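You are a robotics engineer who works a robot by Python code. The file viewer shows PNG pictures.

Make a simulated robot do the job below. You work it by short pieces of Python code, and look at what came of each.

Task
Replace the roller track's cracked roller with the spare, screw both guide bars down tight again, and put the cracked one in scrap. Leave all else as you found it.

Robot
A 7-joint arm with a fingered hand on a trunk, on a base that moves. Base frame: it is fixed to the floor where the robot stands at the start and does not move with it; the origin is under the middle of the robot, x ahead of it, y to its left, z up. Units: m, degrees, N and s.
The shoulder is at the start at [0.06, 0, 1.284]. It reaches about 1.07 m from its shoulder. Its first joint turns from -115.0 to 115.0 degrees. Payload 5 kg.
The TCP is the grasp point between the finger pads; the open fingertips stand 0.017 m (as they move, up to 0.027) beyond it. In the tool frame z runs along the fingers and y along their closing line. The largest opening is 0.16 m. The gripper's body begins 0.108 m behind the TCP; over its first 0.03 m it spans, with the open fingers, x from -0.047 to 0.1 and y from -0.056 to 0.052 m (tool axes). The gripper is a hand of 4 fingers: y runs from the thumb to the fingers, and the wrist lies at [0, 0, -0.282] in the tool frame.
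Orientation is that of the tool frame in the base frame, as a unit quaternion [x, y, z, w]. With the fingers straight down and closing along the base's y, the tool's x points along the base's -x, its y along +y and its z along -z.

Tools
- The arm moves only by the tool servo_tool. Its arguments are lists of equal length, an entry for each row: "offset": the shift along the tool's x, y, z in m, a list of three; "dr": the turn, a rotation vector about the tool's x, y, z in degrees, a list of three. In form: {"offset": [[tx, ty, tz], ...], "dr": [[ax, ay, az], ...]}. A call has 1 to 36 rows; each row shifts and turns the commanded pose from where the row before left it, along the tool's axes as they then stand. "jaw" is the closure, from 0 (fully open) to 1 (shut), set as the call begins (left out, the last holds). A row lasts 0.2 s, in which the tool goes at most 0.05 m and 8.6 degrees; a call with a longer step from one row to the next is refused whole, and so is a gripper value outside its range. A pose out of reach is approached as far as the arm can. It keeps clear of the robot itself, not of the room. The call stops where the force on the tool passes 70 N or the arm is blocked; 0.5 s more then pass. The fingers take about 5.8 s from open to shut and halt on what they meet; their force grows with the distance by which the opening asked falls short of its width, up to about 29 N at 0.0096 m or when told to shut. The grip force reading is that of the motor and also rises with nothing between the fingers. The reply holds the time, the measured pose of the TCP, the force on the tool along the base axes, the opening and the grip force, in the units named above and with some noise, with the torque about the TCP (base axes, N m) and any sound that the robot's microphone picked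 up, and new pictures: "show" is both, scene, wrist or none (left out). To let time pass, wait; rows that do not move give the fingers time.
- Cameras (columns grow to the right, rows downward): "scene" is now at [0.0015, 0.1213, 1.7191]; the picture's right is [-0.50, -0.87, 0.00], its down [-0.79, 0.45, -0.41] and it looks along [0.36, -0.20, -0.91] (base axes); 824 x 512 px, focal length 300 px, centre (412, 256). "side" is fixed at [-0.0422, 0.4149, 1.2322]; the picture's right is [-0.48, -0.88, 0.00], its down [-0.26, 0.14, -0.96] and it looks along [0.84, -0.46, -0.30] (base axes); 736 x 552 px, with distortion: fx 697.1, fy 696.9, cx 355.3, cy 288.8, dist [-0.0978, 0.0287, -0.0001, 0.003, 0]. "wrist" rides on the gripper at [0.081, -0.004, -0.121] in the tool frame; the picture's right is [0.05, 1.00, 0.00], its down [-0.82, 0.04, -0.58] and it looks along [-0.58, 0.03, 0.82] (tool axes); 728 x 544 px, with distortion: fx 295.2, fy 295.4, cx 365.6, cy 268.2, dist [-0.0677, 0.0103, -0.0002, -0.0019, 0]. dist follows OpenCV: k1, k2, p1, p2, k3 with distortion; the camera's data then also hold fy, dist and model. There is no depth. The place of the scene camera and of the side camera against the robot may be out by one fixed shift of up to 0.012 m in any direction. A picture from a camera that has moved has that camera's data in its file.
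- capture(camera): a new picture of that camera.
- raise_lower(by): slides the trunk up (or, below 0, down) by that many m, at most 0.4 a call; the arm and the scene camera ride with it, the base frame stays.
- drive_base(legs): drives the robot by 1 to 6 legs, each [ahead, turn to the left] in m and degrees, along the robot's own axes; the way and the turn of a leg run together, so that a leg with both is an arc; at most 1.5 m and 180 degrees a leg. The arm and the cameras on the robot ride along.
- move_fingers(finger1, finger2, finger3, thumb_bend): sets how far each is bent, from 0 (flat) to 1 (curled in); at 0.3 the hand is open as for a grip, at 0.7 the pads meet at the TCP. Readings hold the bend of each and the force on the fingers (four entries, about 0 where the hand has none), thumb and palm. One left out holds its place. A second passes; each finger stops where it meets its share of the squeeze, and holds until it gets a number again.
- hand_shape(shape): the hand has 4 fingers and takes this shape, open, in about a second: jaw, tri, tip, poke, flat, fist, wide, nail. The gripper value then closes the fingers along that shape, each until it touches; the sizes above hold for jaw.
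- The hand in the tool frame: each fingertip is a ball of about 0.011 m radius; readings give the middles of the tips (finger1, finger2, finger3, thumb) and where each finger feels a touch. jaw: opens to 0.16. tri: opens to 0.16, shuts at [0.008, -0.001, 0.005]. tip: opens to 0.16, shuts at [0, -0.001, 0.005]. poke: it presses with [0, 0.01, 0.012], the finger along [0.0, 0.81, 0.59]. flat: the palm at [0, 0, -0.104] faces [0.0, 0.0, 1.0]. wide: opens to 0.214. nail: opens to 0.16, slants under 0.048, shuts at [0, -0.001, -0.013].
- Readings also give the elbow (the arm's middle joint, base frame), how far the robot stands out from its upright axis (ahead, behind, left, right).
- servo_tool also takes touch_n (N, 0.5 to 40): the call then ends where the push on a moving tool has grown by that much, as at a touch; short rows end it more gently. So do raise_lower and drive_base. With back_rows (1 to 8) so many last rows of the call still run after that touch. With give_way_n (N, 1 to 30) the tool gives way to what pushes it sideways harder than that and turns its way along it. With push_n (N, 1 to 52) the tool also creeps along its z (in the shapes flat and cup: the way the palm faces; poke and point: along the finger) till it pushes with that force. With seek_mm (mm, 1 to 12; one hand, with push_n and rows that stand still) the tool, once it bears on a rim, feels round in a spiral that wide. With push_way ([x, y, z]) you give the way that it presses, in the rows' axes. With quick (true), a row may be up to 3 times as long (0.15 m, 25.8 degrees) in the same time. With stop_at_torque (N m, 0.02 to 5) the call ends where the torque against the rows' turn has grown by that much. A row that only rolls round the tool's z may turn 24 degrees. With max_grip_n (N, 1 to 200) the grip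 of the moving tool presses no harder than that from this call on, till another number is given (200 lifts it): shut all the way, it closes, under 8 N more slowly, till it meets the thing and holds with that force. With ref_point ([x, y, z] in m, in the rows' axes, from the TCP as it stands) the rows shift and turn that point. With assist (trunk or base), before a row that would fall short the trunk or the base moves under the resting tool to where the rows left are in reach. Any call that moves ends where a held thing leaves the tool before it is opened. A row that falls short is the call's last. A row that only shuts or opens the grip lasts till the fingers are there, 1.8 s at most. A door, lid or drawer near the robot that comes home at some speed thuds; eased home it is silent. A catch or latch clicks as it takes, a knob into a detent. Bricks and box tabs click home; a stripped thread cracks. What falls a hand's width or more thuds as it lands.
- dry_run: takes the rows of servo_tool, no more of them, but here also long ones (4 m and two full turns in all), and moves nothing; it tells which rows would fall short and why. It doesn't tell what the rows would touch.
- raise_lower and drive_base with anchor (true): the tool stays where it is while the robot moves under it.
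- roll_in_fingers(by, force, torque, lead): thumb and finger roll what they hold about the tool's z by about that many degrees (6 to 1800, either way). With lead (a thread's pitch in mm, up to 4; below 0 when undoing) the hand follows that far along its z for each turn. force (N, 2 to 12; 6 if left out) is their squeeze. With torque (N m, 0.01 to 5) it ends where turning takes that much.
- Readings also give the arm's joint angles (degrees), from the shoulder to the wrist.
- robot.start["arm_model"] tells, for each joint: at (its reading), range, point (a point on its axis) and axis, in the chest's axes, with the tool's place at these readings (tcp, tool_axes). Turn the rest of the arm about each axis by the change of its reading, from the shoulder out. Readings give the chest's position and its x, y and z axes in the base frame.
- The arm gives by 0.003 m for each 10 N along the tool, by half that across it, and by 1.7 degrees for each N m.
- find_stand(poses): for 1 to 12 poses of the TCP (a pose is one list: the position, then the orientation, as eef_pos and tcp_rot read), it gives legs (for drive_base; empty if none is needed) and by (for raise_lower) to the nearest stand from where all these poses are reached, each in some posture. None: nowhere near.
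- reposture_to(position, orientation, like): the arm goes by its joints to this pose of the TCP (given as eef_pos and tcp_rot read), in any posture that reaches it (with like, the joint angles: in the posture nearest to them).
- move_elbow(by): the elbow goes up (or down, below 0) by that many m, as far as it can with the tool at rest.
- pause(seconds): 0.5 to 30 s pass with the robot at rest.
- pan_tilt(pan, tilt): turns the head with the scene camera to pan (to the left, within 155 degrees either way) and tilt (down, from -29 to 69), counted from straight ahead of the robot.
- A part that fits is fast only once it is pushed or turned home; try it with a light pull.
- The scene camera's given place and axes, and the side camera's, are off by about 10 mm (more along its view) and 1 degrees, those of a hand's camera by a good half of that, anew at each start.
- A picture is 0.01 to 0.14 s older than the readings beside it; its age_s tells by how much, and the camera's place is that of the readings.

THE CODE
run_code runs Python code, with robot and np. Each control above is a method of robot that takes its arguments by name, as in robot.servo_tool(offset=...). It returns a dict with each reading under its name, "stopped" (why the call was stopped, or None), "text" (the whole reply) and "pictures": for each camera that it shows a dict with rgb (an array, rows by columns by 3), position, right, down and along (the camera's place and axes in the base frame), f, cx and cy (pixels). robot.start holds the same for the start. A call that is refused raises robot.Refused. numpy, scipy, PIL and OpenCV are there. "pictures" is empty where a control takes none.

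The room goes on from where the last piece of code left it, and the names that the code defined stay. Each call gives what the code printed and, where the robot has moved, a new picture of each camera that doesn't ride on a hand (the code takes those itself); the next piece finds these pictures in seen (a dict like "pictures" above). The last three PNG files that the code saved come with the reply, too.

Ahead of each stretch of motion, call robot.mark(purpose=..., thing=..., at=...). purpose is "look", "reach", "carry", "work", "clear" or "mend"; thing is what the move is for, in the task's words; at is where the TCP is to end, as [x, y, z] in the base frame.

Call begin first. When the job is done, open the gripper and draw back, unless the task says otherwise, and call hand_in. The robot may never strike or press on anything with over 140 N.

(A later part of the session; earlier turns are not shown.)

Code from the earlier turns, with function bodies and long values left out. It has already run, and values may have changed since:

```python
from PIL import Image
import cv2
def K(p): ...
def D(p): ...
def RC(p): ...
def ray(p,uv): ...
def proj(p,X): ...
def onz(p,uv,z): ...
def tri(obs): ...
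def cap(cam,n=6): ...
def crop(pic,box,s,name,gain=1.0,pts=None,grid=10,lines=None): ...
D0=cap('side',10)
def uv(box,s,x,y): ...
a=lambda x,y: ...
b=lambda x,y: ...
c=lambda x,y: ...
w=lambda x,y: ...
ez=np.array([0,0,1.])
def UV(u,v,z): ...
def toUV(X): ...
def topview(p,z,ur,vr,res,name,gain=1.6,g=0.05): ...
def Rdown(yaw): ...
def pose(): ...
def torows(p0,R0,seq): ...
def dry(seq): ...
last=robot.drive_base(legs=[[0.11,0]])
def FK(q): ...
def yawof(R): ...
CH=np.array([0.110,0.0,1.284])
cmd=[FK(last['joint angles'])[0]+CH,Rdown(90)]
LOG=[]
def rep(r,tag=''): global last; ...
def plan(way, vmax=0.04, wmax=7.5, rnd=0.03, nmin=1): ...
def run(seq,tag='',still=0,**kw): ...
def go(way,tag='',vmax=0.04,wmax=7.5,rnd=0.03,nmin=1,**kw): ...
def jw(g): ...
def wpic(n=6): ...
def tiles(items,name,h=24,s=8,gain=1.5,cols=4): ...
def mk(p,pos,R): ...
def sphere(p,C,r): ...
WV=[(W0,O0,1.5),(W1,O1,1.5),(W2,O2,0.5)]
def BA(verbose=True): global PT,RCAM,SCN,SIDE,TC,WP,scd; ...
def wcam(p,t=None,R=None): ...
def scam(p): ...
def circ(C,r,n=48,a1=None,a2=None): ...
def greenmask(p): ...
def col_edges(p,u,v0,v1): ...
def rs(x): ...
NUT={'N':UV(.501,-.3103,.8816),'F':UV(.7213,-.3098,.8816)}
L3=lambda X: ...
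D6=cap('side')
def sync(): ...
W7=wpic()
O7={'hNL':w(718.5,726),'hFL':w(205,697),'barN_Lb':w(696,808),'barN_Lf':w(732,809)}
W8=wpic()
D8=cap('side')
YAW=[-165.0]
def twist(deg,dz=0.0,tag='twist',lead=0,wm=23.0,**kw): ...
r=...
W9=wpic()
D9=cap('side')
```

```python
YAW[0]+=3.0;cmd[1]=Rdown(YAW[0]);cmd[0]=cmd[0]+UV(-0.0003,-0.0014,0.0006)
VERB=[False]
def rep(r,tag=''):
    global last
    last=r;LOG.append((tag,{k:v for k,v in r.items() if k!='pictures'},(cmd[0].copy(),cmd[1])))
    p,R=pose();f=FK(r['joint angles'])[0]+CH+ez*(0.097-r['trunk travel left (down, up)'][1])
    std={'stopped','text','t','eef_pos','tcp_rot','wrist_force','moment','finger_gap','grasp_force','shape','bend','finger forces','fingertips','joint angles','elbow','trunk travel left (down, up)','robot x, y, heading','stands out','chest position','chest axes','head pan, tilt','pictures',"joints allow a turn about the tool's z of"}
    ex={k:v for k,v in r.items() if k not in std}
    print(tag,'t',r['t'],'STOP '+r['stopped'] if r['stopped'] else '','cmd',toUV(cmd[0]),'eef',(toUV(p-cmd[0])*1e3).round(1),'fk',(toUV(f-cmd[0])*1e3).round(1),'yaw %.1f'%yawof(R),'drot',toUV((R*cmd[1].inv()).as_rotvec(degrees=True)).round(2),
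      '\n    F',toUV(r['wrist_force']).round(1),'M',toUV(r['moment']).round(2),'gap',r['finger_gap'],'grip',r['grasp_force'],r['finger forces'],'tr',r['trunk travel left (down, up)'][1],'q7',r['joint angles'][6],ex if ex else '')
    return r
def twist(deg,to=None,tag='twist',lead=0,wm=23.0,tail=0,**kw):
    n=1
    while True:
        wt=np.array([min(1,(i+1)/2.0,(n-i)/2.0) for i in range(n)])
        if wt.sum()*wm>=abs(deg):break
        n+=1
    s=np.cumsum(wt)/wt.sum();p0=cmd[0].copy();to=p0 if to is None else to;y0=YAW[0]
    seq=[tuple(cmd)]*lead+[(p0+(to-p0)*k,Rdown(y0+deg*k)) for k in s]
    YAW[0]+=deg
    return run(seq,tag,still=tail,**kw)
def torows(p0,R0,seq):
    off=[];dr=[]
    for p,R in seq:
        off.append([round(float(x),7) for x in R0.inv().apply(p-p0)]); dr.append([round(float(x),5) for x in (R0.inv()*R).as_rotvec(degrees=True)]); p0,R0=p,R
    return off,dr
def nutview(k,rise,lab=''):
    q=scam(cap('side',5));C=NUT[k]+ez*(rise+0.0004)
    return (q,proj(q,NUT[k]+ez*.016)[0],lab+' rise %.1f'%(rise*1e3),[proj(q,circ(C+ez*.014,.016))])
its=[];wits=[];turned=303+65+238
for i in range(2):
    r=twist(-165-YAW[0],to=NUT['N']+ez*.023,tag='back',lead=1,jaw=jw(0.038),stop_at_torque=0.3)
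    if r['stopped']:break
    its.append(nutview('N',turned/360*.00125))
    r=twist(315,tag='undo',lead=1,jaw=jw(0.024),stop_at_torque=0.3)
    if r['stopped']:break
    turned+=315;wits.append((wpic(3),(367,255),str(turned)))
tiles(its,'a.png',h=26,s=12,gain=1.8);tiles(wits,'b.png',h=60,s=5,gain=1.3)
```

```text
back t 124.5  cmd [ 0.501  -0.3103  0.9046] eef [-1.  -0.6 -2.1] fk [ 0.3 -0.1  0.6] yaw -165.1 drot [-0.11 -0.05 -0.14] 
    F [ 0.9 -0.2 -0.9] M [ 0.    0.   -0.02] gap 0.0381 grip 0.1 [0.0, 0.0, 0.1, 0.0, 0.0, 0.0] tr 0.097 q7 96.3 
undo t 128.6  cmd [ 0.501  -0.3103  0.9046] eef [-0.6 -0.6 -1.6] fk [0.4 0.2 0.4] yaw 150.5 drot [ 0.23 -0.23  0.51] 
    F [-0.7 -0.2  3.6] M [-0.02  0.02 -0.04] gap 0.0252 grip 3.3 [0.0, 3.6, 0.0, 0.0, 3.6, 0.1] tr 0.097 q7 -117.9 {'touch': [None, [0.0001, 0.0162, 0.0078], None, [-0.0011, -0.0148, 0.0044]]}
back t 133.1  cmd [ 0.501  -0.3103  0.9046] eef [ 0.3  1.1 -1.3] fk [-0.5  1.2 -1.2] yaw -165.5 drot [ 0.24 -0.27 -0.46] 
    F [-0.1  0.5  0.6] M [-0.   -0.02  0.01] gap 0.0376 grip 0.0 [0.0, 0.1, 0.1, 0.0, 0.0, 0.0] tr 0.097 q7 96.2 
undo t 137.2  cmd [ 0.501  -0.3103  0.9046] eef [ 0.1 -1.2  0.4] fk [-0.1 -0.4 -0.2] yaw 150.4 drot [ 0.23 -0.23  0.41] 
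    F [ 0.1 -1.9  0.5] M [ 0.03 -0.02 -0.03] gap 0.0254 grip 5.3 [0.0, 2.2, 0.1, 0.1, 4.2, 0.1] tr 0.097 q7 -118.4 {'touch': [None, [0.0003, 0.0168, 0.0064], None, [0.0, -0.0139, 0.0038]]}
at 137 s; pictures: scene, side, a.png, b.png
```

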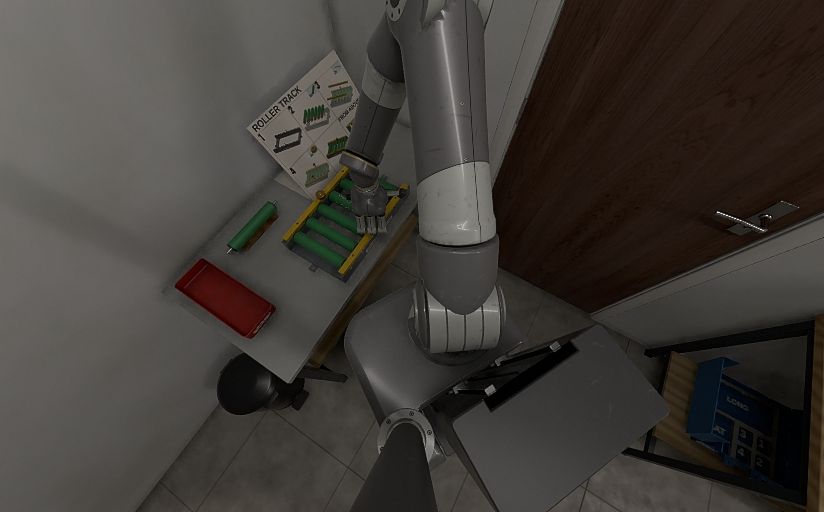

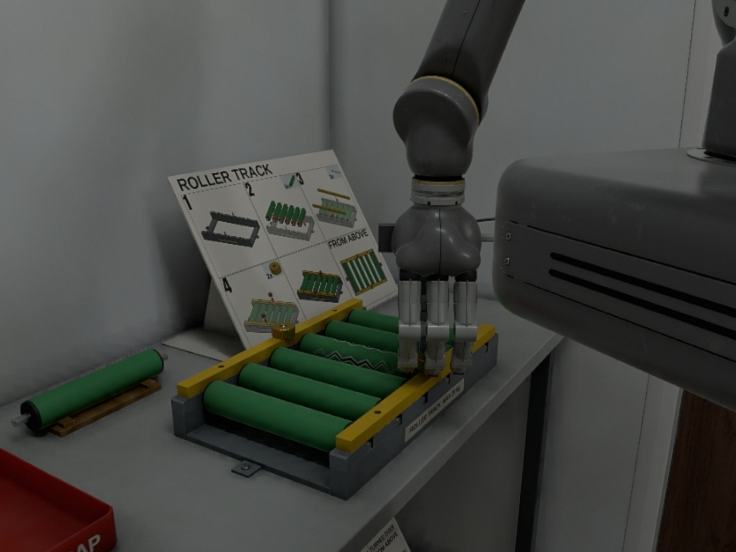

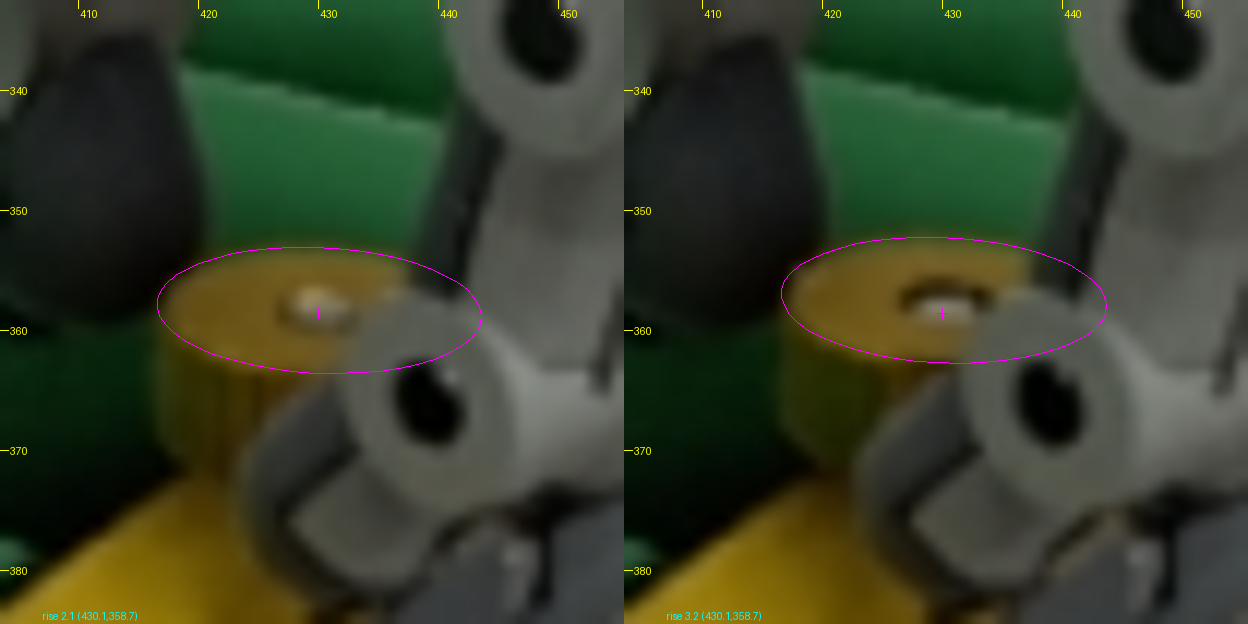

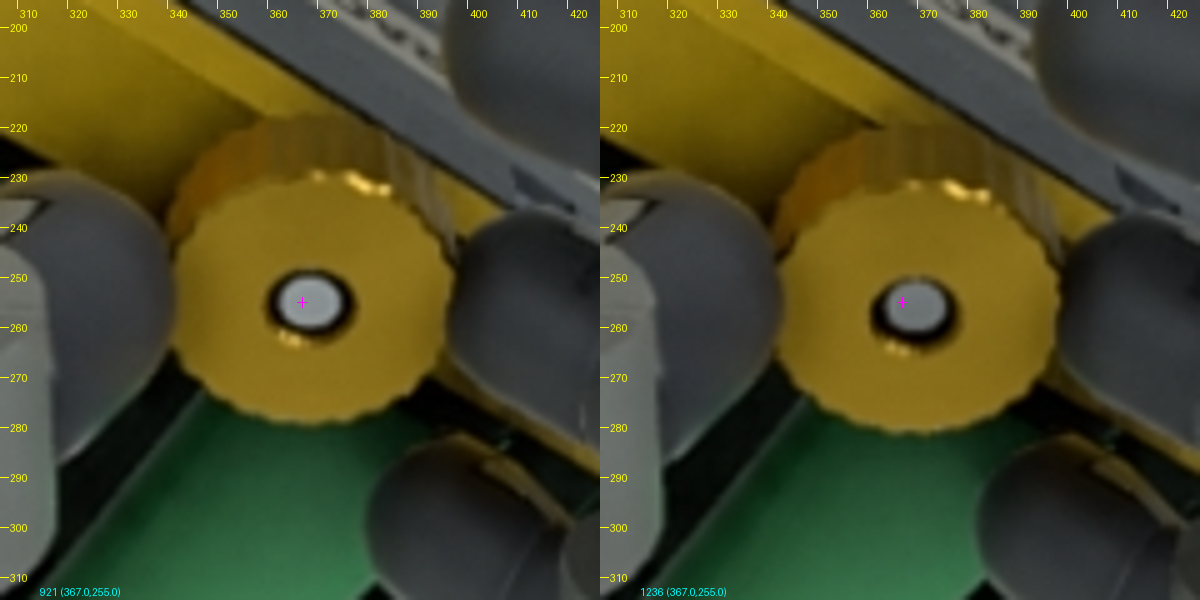

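```python
def undo(k,turned,n,y0=-165,deg=320,test=0.0):
    its=[];wits=[];free=False
    for i in range(n):
        rise=turned/360*.00125
        r=twist(y0-YAW[0],to=NUT[k]+ez*max(.0228,rise+.017),tag='back',lead=1,jaw=jw(0.038),stop_at_torque=0.3)
        if r['stopped']:break
        its.append(nutview(k,rise))
        r2=rise+deg/360*.00125
        r=twist(deg,to=cmd[0]+ez*(r2-rise),tag='undo',lead=1,jaw=jw(0.024),stop_at_torque=0.3)
        if r['stopped']:break
        turned+=deg
        if r2>=test:
            r=run([(cmd[0]+ez*.0015,cmd[1])],'pull %.1f'%(r2*1e3),still=3)
            wits.append((wpic(3),(367,255),str(turned)))
            if r['stopped'] or r['mean force'][2]>-1.2: free=True;break
    if its: tiles(its,'a.png',h=22,s=8,gain=1.8)
    if wits: tiles(wits,'b.png',h=45,s=4,gain=1.3)
    print('turned',turned,'free',free)
    return turned
turned=undo('N',turned,4)
```

```text
back t 141.8  cmd [ 0.501  -0.3103  0.9044] eef [ 0.  -0.8  0.8] fk [0.8 0.1 0.2] yaw -165.2 drot [ 0.26 -0.01 -0.21] 
    F [-0.3 -0.3  0.6] M [0.03 0.03 0.01] gap 0.0379 grip 0.0 [0.1, 0.0, 0.0, 0.1, 0.0, 0.0] tr 0.097 q7 95.5 
undo t 145.8  cmd [ 0.501  -0.3103  0.9055] eef [ 0.5 -1.1 -0.2] fk [ 0.6 -0.6  0.1] yaw 155.3 drot [0.   0.   0.25] 
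    F [ 0.7 -1.8 -0.6] M [0.   0.   0.03] gap 0.0264 grip 7.1 [0.1, 4.3, 0.0, 0.0, 6.4, 0.0] tr 0.097 q7 -122.4 {'touch': [None, [0.0002, 0.0181, 0.006], None, [0.0003, -0.0136, 0.004]]}
pull 5.4 t 147.1  cmd [ 0.501  -0.3103  0.907 ] eef [ 0.5 -0.3 -0.1] fk [ 0.7 -0.7 -0.5] yaw 155.0 drot [ 0.11  0.01 -0.  ] 
    F [-0.7 -0.1 -0.7] M [-0.03 -0.01  0.  ] gap 0.0258 grip 5.5 [0.0, 3.8, 0.1, 0.1, 4.4, 0.1] tr 0.097 q7 -122.4 {'mean force': [0.23, -0.87, -0.7], 'touch': [None, [-0.0012, 0.0167, 0.007], None, [0.0004, -0.0146, 0.0042]]}
turned 1556 free True
at 147 s; pictures: scene, side, a.png, b.png
```

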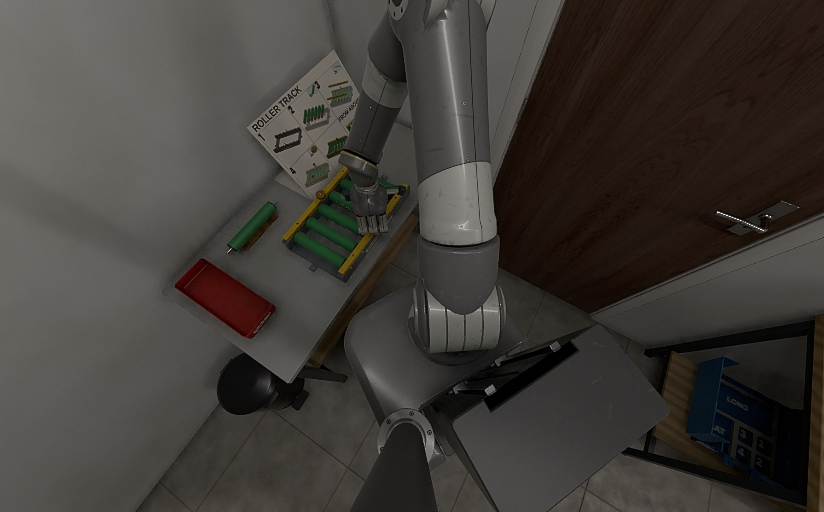

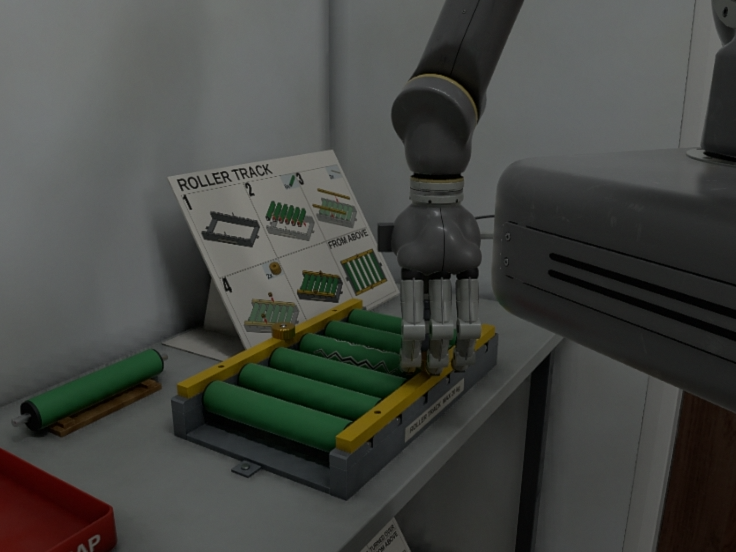

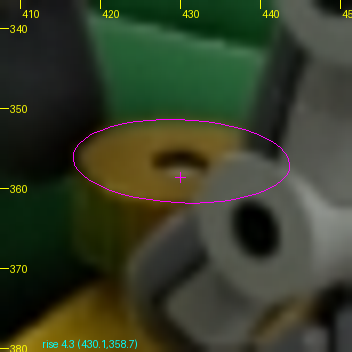

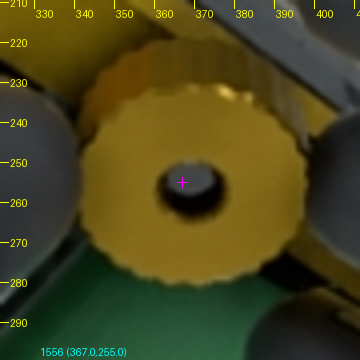

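```python
def nutrise(k,q,guess):
    C=NUT[k]+ez*(guess+0.0004+.014);cc=proj(q,circ(C,.016,360));i=cc[:,1].argmin();u0,v0=cc[i]
    iu=int(round(u0));iv=int(round(v0))
    a=q['rgb'][iv-5:iv+5,iu-3:iu+3].mean(1);f=a[:,0]-a[:,1]
    g=np.diff(f);j=g.argmax();lo,hi=max(j-1,0),min(j+2,len(g));ww=np.clip(g[lo:hi],0,None)
    v=iv-5+.5+(ww*np.arange(lo,hi)).sum()/ww.sum()
    sc=(proj(q,C)[0,1]-proj(q,C+ez*.001)[0,1])
    return guess+(v0-v)/sc*.001
print([round(nutrise('N',it[0],g)*1e3,2) for it,g in zip(its,[.0021,.0032])],nutrise('N',scam(D0),0),nutrise('N',scam(D6),0.001))
def undo(k,turned,n,y0=-165,deg=320,chk=True):
    its=[];wits=[]
    for i in range(n):
        rise=turned/360*.00125
        if abs(y0-YAW[0])>1:
            r=twist(y0-YAW[0],to=NUT[k]+ez*max(.0228,rise+.017),tag='back',lead=1,jaw=jw(0.038),stop_at_torque=0.3)
            if r['stopped']:break
            its.append(nutview(k,rise));m=nutrise(k,its[-1][0],rise);print('>>> rise expected %.2f seen %.2f'%(rise*1e3,m*1e3))
            if chk and abs(m-rise)>0.0007:break
        r=twist(deg,to=NUT[k]+ez*max(.0228,rise+deg/360*.00125+.017),tag='undo',lead=1,jaw=jw(0.024),stop_at_torque=0.3)
        if r['stopped']:break
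        turned+=deg;wits.append((wpic(3),(367,255),str(turned)))
        if any('sound' in a or 'heard' in a for a in r): break
    if its: tiles(its,'a.png',h=22,s=8,gain=1.8)
    if wits: tiles(wits,'b.png',h=45,s=4,gain=1.3)
    print('turned',turned)
    return turned
turned=undo('N',turned,5)
```

```text
[np.float64(1.76), np.float64(2.95)] 0.00017687685342104148 0.001466430269260985
back t 151.6  cmd [ 0.501  -0.3103  0.9044] eef [ 0.7  0.2 -1.3] fk [0.7 0.8 0. ] yaw -165.5 drot [ 0.47  0.08 -0.46] 
    F [ 0.2  0.4 -0.3] M [-0.01 -0.02 -0.01] gap 0.0364 grip 0.2 [0.0, 0.1, 0.0, 0.0, 0.0, 0.0] tr 0.097 q7 96.1 
>>> rise expected 5.40 seen 4.38
turned 1556
at 152 s; pictures: scene, side, a.png
```

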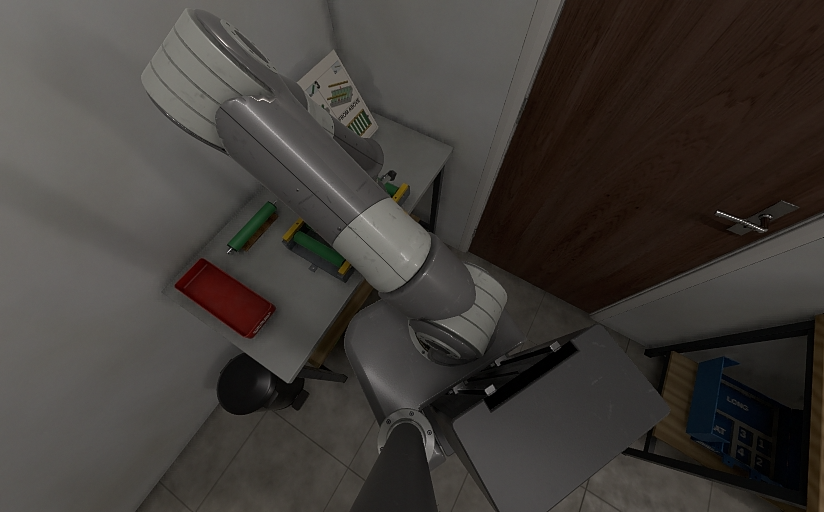

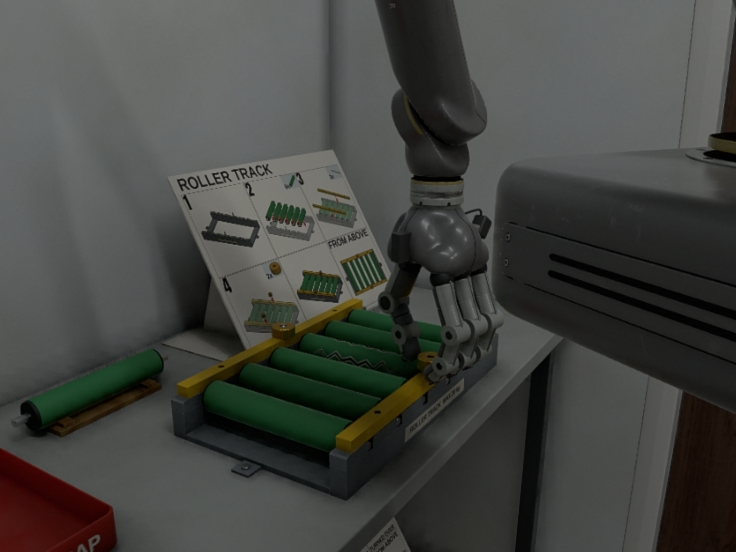

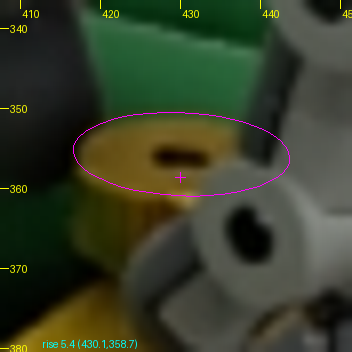

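```python
Wa=wpic(4)
robot.mark(purpose='carry',thing='near guide bar nut',at=L3(UV(.56,-.60,.841)))
run([(NUT['N']+ez*.0212,cmd[1])],'pinch',jaw=jw(0.023),max_grip_n=10,still=4)
Wb=wpic(4)
go([(cmd[0]+ez*.006,cmd[1])],'lift',vmax=0.003)
Wc=wpic(4);Dc=cap('side',4)
tiles([(Wa,(367,255),'a'),(Wb,(367,255),'b'),(Wc,(367,255),'c'),(Dc,(430,355),'side')],'a.png',h=48,s=4,gain=1.4)
```

```text
pinch t 153.0  cmd [ 0.501  -0.3103  0.9028] eef [ 2.   0.4 -0.5] fk [1.3 0.3 0.2] yaw -164.9 drot [0.36 0.03 0.11] 
    F [ 2.1 -1.4  0.5] M [ 0.01 -0.    0.  ] gap 0.0251 grip 8.5 [0.1, 5.0, 0.0, 0.0, 7.5, 0.0] tr 0.097 q7 95.8 {'mean force': [1.28, 0.27, 0.01], 'touch': [None, [-0.0017, 0.0171, 0.0068], None, [0.0013, -0.0141, 0.0047]]}
lift t 154.3  cmd [ 0.501  -0.3103  0.9088] eef [ 0.3  0.6 -0.2] fk [ 0.7 -0.4  0.3] yaw -164.9 drot [0.36 0.03 0.11] 
    F [ 0.8  0.1 -1.1] M [-0.02 -0.02  0.  ] gap 0.0245 grip 5.6 [0.0, 3.4, 0.0, 0.1, 4.3, 0.0] tr 0.097 q7 96.3 {'touch': [None, [-0.0015, 0.0168, 0.007], None, [0.0015, -0.0136, 0.0058]]}
at 154 s; pictures: scene, side, a.png
```

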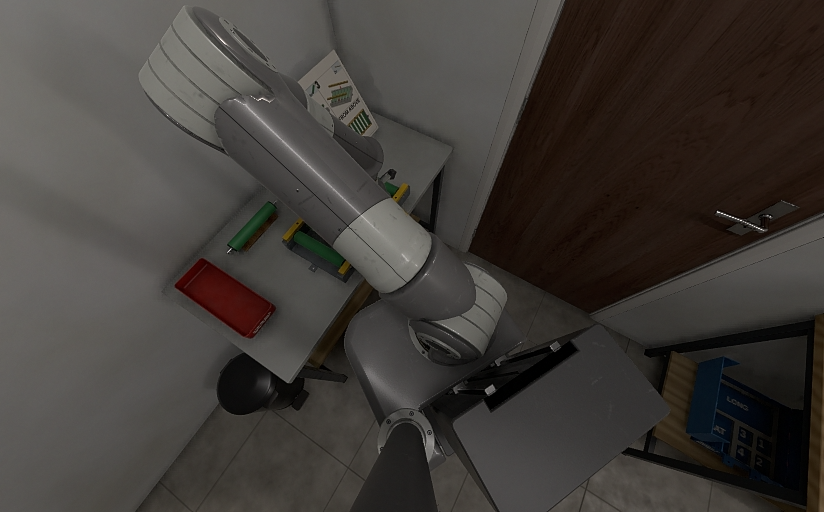

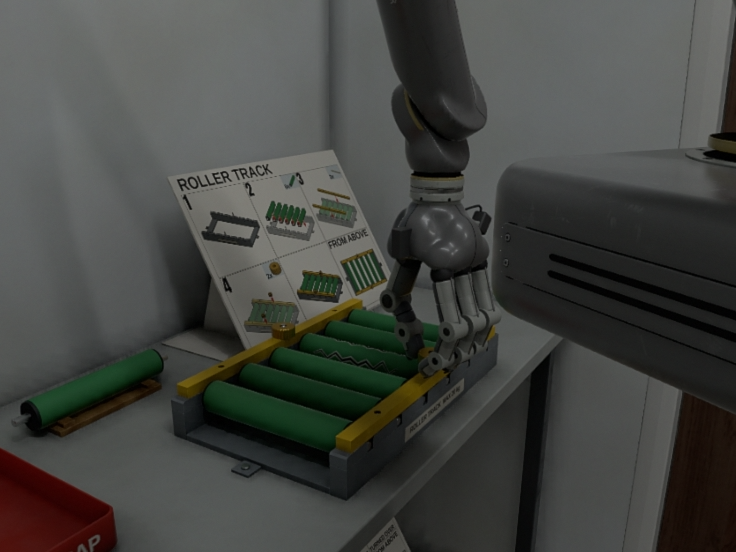

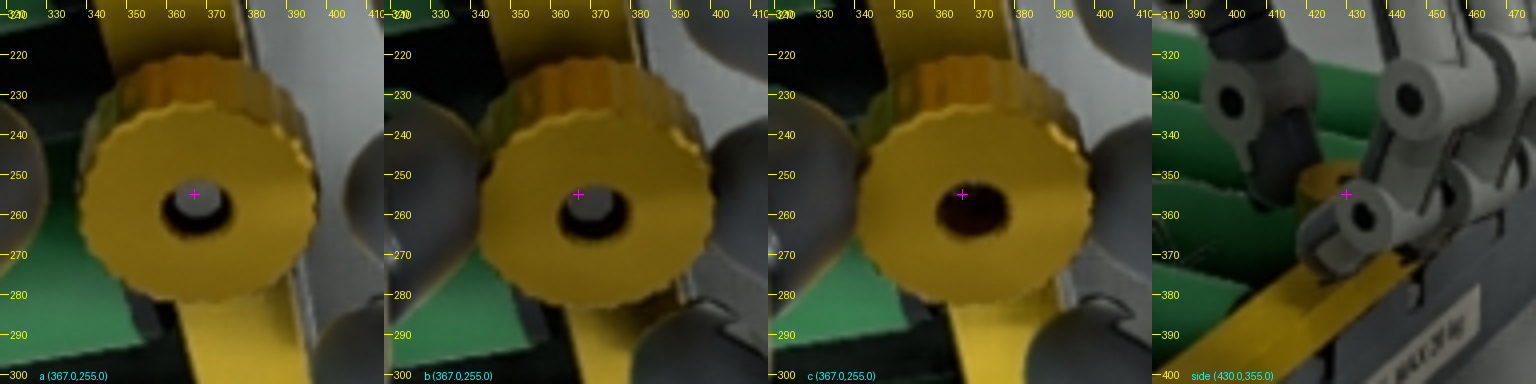

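```python
TZ=0.820
PARK={'N':UV(.56,-.595,TZ),'F':UV(.665,-.595,TZ)}
Ry=Rdown(-150.7)
go([(NUT['N']+ez*.065,cmd[1]),(PARK['N']+ez*.115,Ry),(PARK['N']+ez*.028,Ry)],'carry',vmax=0.035,rnd=0.018)
YAW[0]=-150.7
go([(PARK['N']+ez*.019,Ry)],'set',vmax=0.004,still=3)
Wa=wpic(4);q=wcam(Wa)
crop(Wa,(0,0,728,544),2,'a.png',1.3,grid=50,pts=proj(q,[PT[k] for k in PT if (PT[k]-q['position'])@q['along']>0.05]))
```

```text
carry t 157.6  cmd [ 0.56  -0.595  0.848] eef [-0.   0.5 -0.8] fk [-0.4  0.3  0.1] yaw -151.1 drot [ 0.06 -0.1  -0.38] 
    F [-0.2  0.5 -0.2] M [ 0.01 -0.03 -0.02] gap 0.0246 grip 5.5 [0.1, 4.3, 0.0, 0.1, 4.3, 0.1] tr 0.097 q7 85.2 {'touch': [None, [-0.0004, 0.0176, 0.0073], None, [0.0003, -0.0138, 0.004]]}
set t 159.1  cmd [ 0.56  -0.595  0.839] eef [ 0.8 -0.2  0.5] fk [ 0.2 -0.2  0.7] yaw -151.0 drot [-0.1  -0.06 -0.32] 
    F [ 0.  -0.1  1.7] M [ 0.01  0.03 -0.01] gap 0.0249 grip 5.3 [0.1, 6.5, 0.0, 0.1, 4.6, 0.0] tr 0.097 q7 85.5 {'mean force': [-0.02, 0.22, 1.13], 'touch': [None, [-0.0014, 0.0189, 0.0093], None, [0.0015, -0.0142, 0.0036]]}
at 159 s; pictures: scene, side, a.png
```

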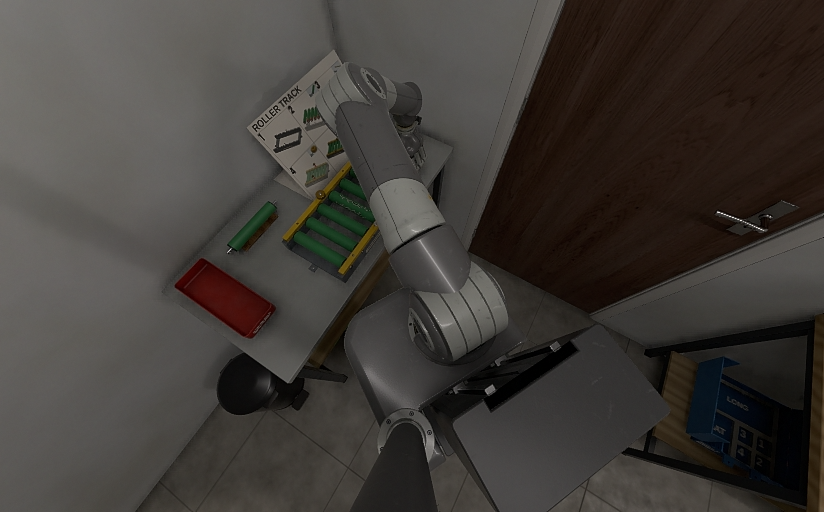

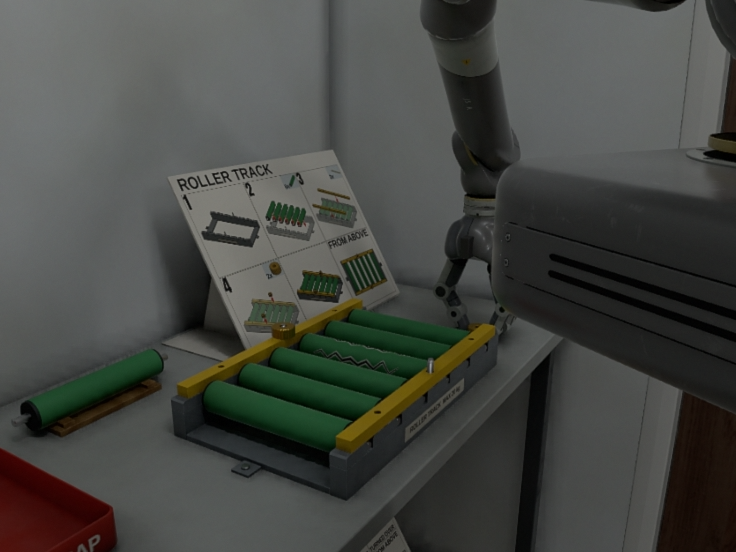

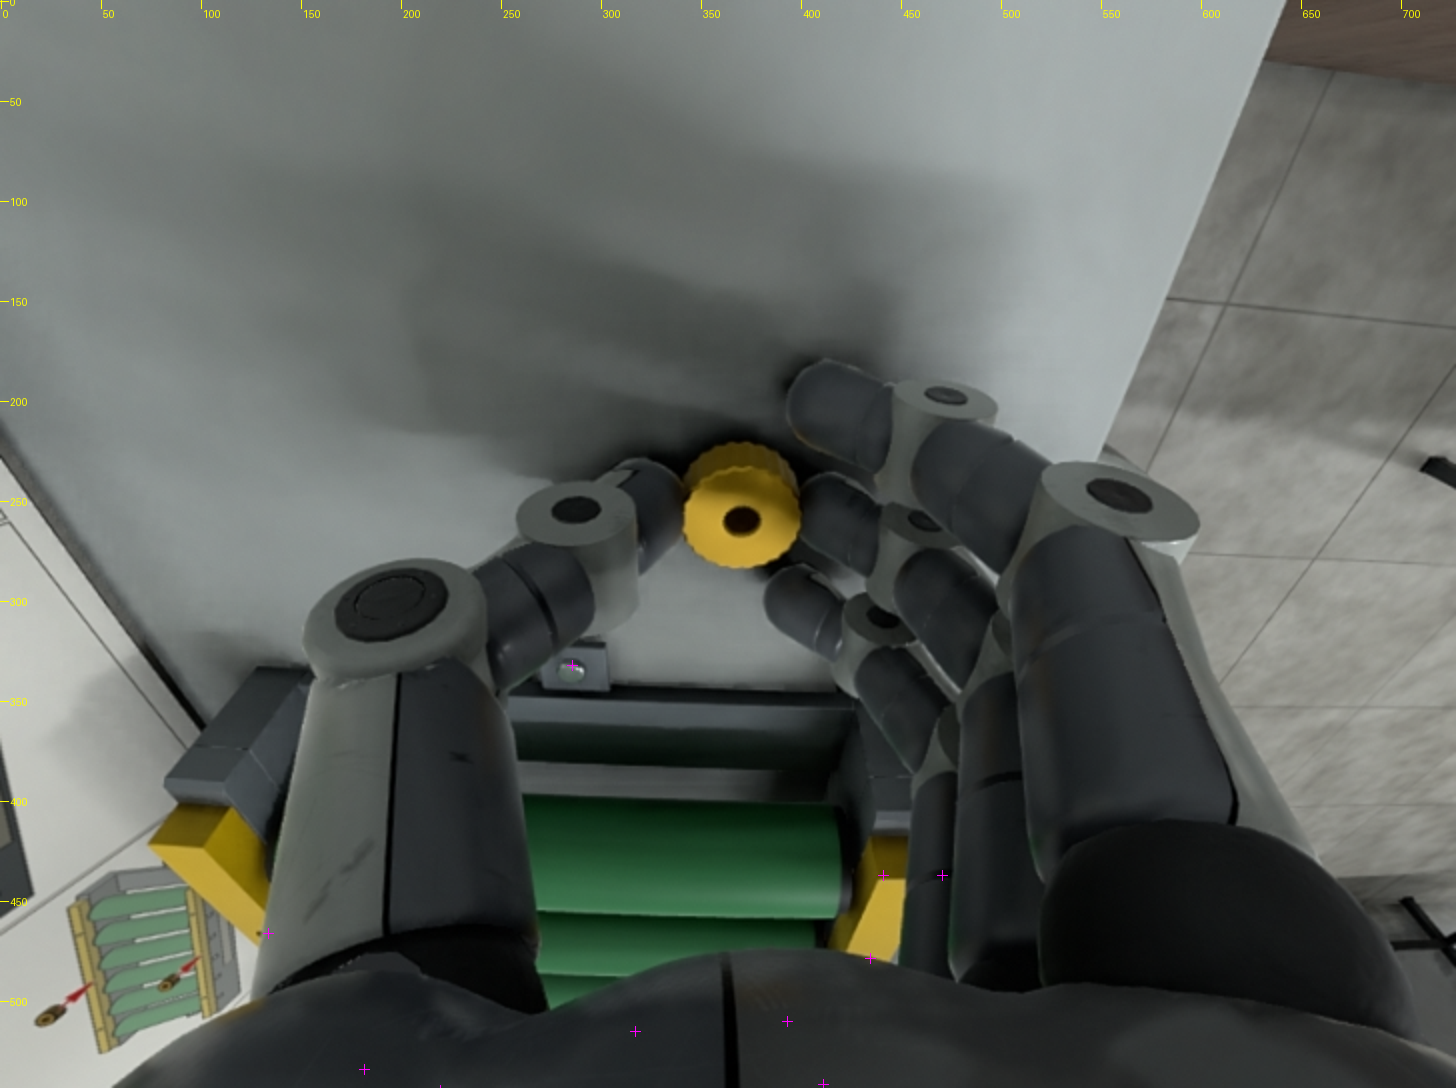

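```python
robot.mark(purpose='clear',thing='near guide bar nut',at=L3(PARK['N']+ez*.1))
run([tuple(cmd)],'open',jaw=jw(0.044))
WpN=wpic(4)
NUT['F']=UV(.7214,-.3096,.8816)
robot.mark(purpose='reach',thing='far guide bar nut',at=L3(NUT['F']+ez*.021))
Ry=Rdown(-170)
go([(PARK['N']+ez*.12,cmd[1]),(NUT['F']+ez*.075,Ry),(NUT['F']+ez*.042,Ry)],'to far',vmax=0.04,rnd=0.02);YAW[0]=-170
Wa=wpic(5);q=wcam(Wa)
crop(Wa,(0,0,728,544),2,'a.png',1.3,grid=50,pts=proj(q,[PT[k] for k in PT if (PT[k]-q['position'])@q['along']>0.05]))
tiles([(WpN,(367,255),'parked'),(q,proj(q,PT['nutF'])[0],'n',[proj(q,circ(PT['nutF'],.016))]),(q,proj(q,PT['hFL'])[0],'h')],'b.png',h=42,s=6,gain=1.3)
```

```text
open t 160.5  cmd [ 0.56  -0.595  0.839] eef [0.7 0.  0.3] fk [0.8 0.6 0.3] yaw -151.0 drot [-0.04 -0.16 -0.32] 
    F [ 0.  -0.4  0.6] M [-0.01  0.03  0.  ] gap 0.0438 grip 0.0 [0.1, 0.0, 0.4, 0.0, 0.0, 0.0] tr 0.097 q7 85.4 {'mean force': [0.37, 0.13, 1.21], 'touch': [None, None, [-0.0314, 0.0307, 0.0197], None]}
to far t 163.7  cmd [ 0.7214 -0.3096  0.9236] eef [ 1.5 -0.1 -0.4] fk [ 0.1 -0.6 -0.3] yaw -170.0 drot [-0.08  0.21 -0.02] 
    F [ 0.2 -0.  -0.2] M [-0.02 -0.01  0.  ] gap 0.044 grip 0.1 [0.0, 0.1, 0.0, 0.1, 0.0, 0.1] tr 0.097 q7 126.8
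at 164 s; pictures: scene, side, a.png, b.png
```

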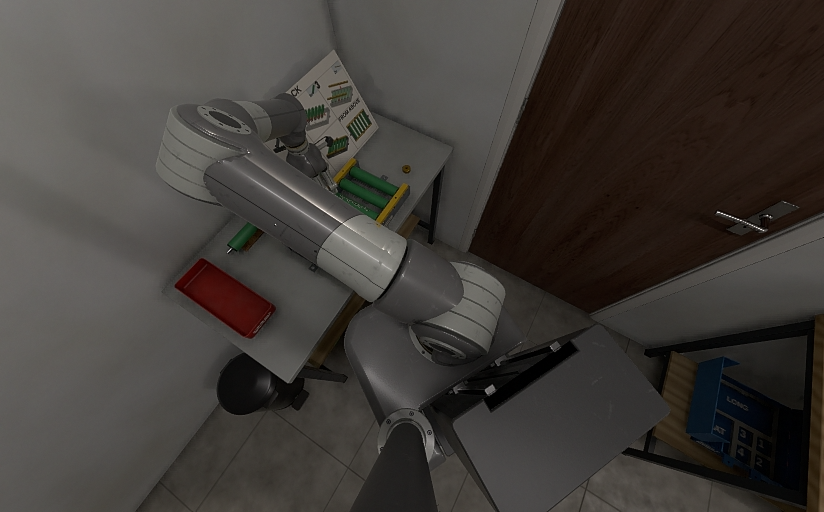

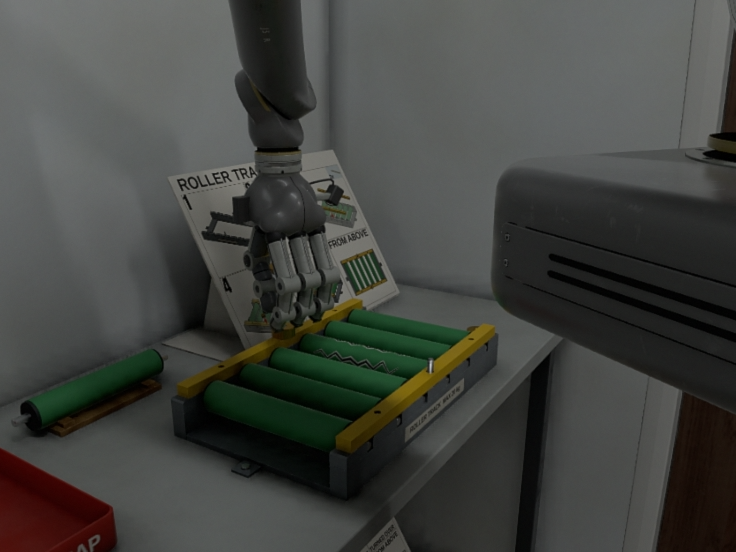

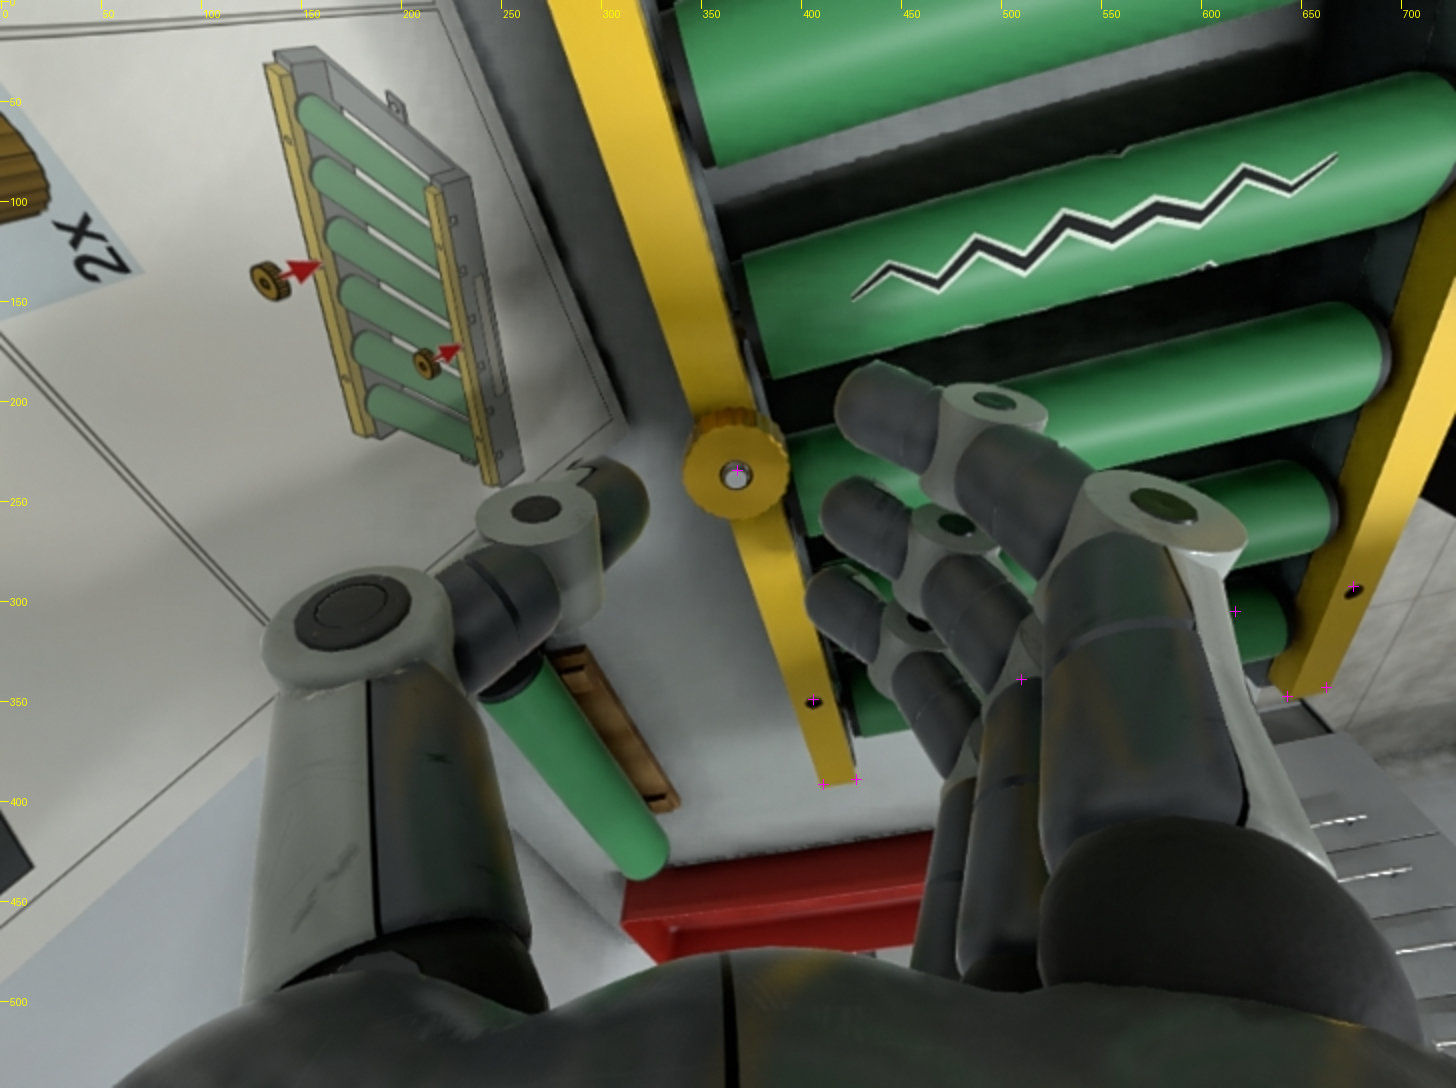

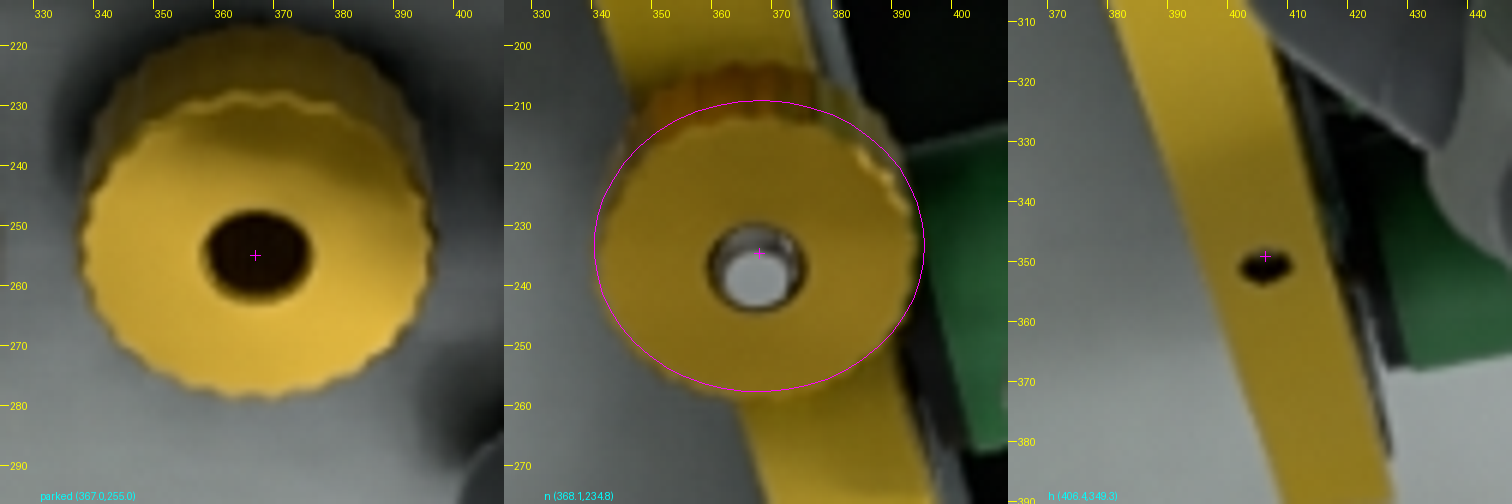

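```python
def ccam(p): return wcam(p,t=p['cmd'][0],R=p['cmd'][1])
print(toUV(onz(ccam(Wa),(367.5,237),.8962)),toUV(onz(ccam(WpN),(367.4,255),TZ+.014)))
WF1=Wa
NUT['F']=UV(.7215,-.3086,.8816)
go([(NUT['F']+ez*.0213,Ry)],'down',vmax=0.015,jaw=jw(.038))
robot.mark(purpose='work',thing='far guide bar nut',at=L3(NUT['F']+ez*.023))
run([tuple(cmd)],'pinch',jaw=jw(0.020),max_grip_n=20)
Wa=wpic(4);wi=[(Wa,(367,255),'0')]
for d in (3,4):
    r=twist(d,wm=2,stop_at_torque=0.8,tag='break');wi.append((wpic(4),(367,255),str(d)))
tiles(wi,'a.png',h=42,s=6,gain=1.4)
```

```text
[ 0.7216 -0.308   0.8962] [ 0.5599 -0.5953  0.834 ]
down t 164.8  cmd [ 0.7215 -0.3086  0.9029] eef [ 0.1 -0.9 -0.3] fk [-0.4  0.1  0.5] yaw -169.9 drot [-0.15  0.07  0.14] 
    F [ 0.2  0.1 -0.4] M [ 0.02 -0.01  0.  ] gap 0.0386 grip 0.1 [0.0, 0.0, 0.1, 0.0, 0.1, 0.1] tr 0.097 q7 126.0 
pinch t 166.1  cmd [ 0.7215 -0.3086  0.9029] eef [ 2.1 -0.4  0.3] fk [ 2.  -0.8  0.9] yaw -169.9 drot [-0.07 -0.15  0.07] 
    F [ 5.  -2.2  0.4] M [-0.   -0.01 -0.02] gap 0.025 grip 19.4 [0.0, 7.6, 0.0, 0.1, 11.7, 0.1] tr 0.097 q7 126.1 {'mean force': [1.83, 0.31, -0.01], 'touch': [None, [-0.0011, 0.0165, 0.0055], None, [0.0001, -0.0143, 0.0063]]}
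break t 167.2  cmd [ 0.7215 -0.3086  0.9029] eef [ 1.2 -0.7  0.6] fk [ 1.  -0.9  0.9] yaw -167.0 drot [ 0.04 -0.11 -0.02] 
    F [ 1.8 -1.5  0.8] M [-0.02 -0.07 -0.01] gap 0.024 grip 9.4 [0.1, 4.2, 0.0, 0.0, 6.2, 0.1] tr 0.097 q7 123.5 {'touch': [None, [-0.0005, 0.0158, 0.0069], None, [0.0, -0.0148, 0.0065]]}
break t 168.1  cmd [ 0.7215 -0.3086  0.9029] eef [ 1.2 -0.7  0.5] fk [ 0.5 -1.3  0.8] yaw -163.2 drot [-0.17 -0.46 -0.17] 
    F [ 3.1 -1.3  1.2] M [-0.02 -0.03 -0.07] gap 0.0229 grip 9.0 [0.1, 5.6, 0.0, 0.0, 8.4, 0.0] tr 0.097 q7 120.1 {'touch': [None, [-0.0002, 0.0157, 0.0071], None, [-0.0003, -0.0148, 0.0071]]}
at 168 s; pictures: scene, side, a.png
```

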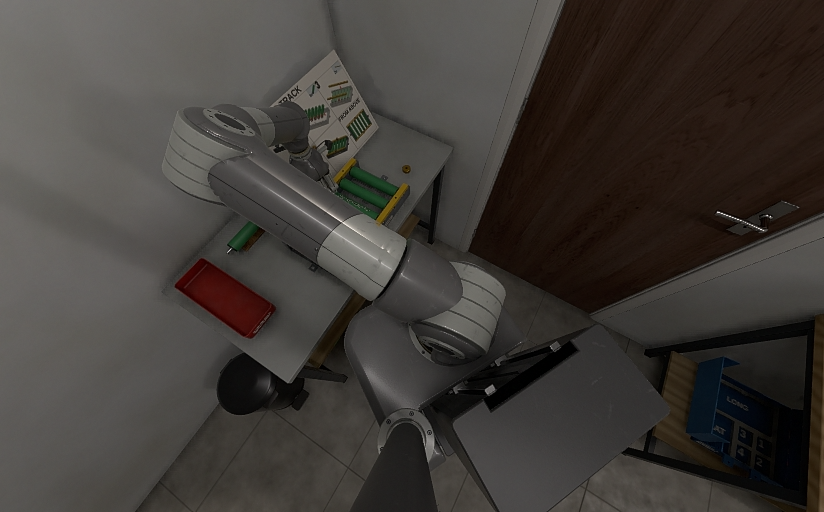

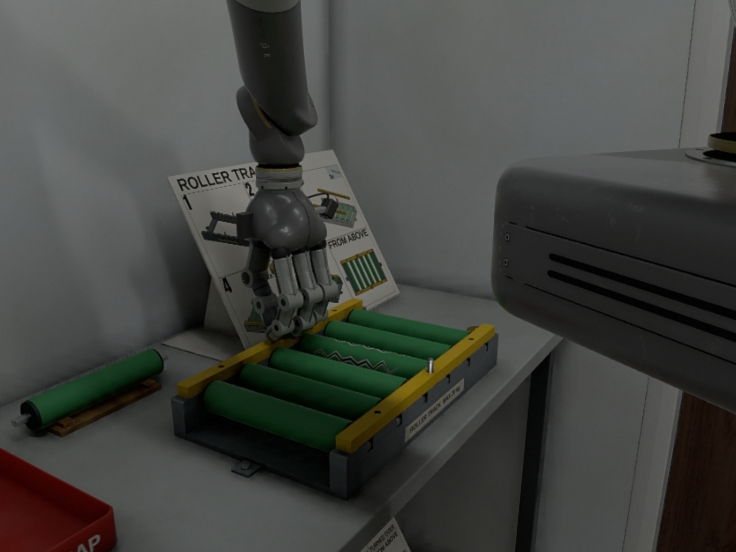

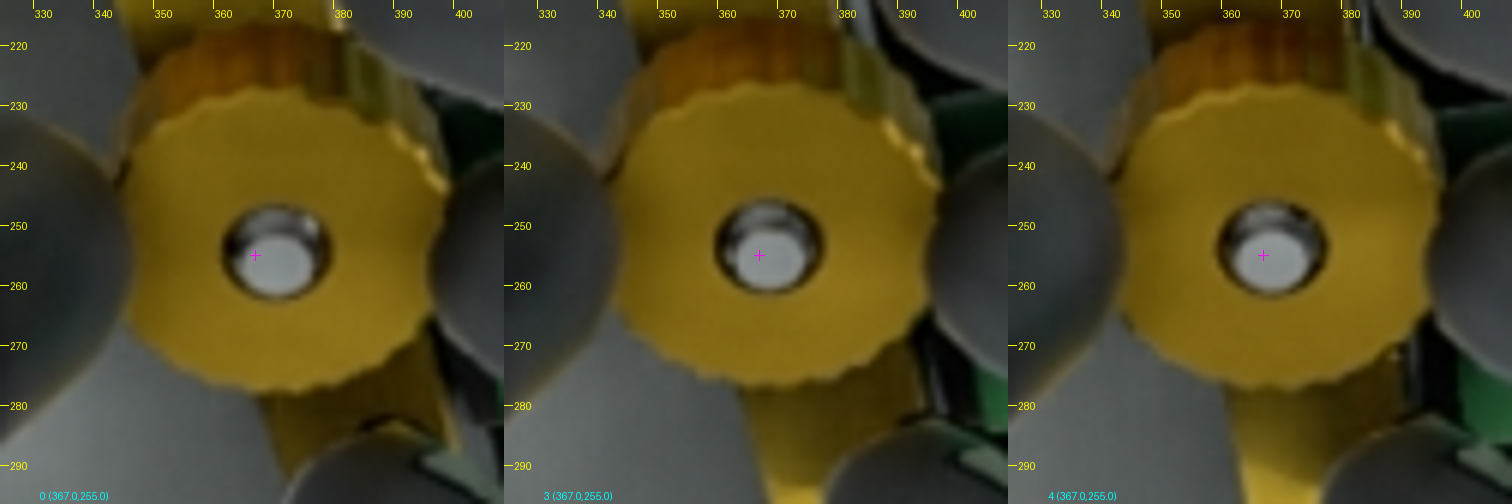

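```python
from scipy.ndimage import map_coordinates
def unwrap(p,cpx,ztool,r0=0.0135,r1=0.018):
    q=mk(p,TC,RCAM);C=onz(q,cpx,ztool);t=np.radians(np.arange(0,360,0.5));rr=np.linspace(r0,r1,30)
    X=C+np.stack([np.outer(rr,np.cos(t)),np.outer(rr,np.sin(t)),0*np.outer(rr,t)],-1)
    u=proj(q,X.reshape(-1,3)).reshape(30,-1,2).astype(np.float32)
    return cv2.remap(np.clip(p['rgb']*1.6,0,255).astype(np.uint8),u[...,0],u[...,1],cv2.INTER_CUBIC)
r=twist(7,wm=3,stop_at_torque=0.8,tag='break');wi.append((wpic(4),(367,255),'7'))
cs=[(370.6,254.3),(368.7,253.4),(368.4,253.7),(368.4,253.7)]
Image.fromarray(np.vstack([np.roll(unwrap(x[0],c_,0.0072),180,1) for x,c_ in zip(wi,cs)])).resize((1440,480),Image.BICUBIC).save('b.png')
tiles(wi,'a.png',h=38,s=5,gain=1.4)
```

```text
break t 169.5  cmd [ 0.7215 -0.3086  0.9029] eef [ 0.8 -0.5  1. ] fk [0.2 0.1 1.1] yaw -156.2 drot [ 0.11 -0.2  -0.17] 
    F [ 3.5 -1.1  0.7] M [ 0.01 -0.05 -0.05] gap 0.0231 grip 8.5 [0.0, 4.1, 0.0, 0.1, 7.8, 0.0] tr 0.097 q7 114.2 {'touch': [None, [0.0002, 0.016, 0.0078], None, [0.0003, -0.0148, 0.0081]]}
at 169 s; pictures: scene, side, b.png, a.png
```

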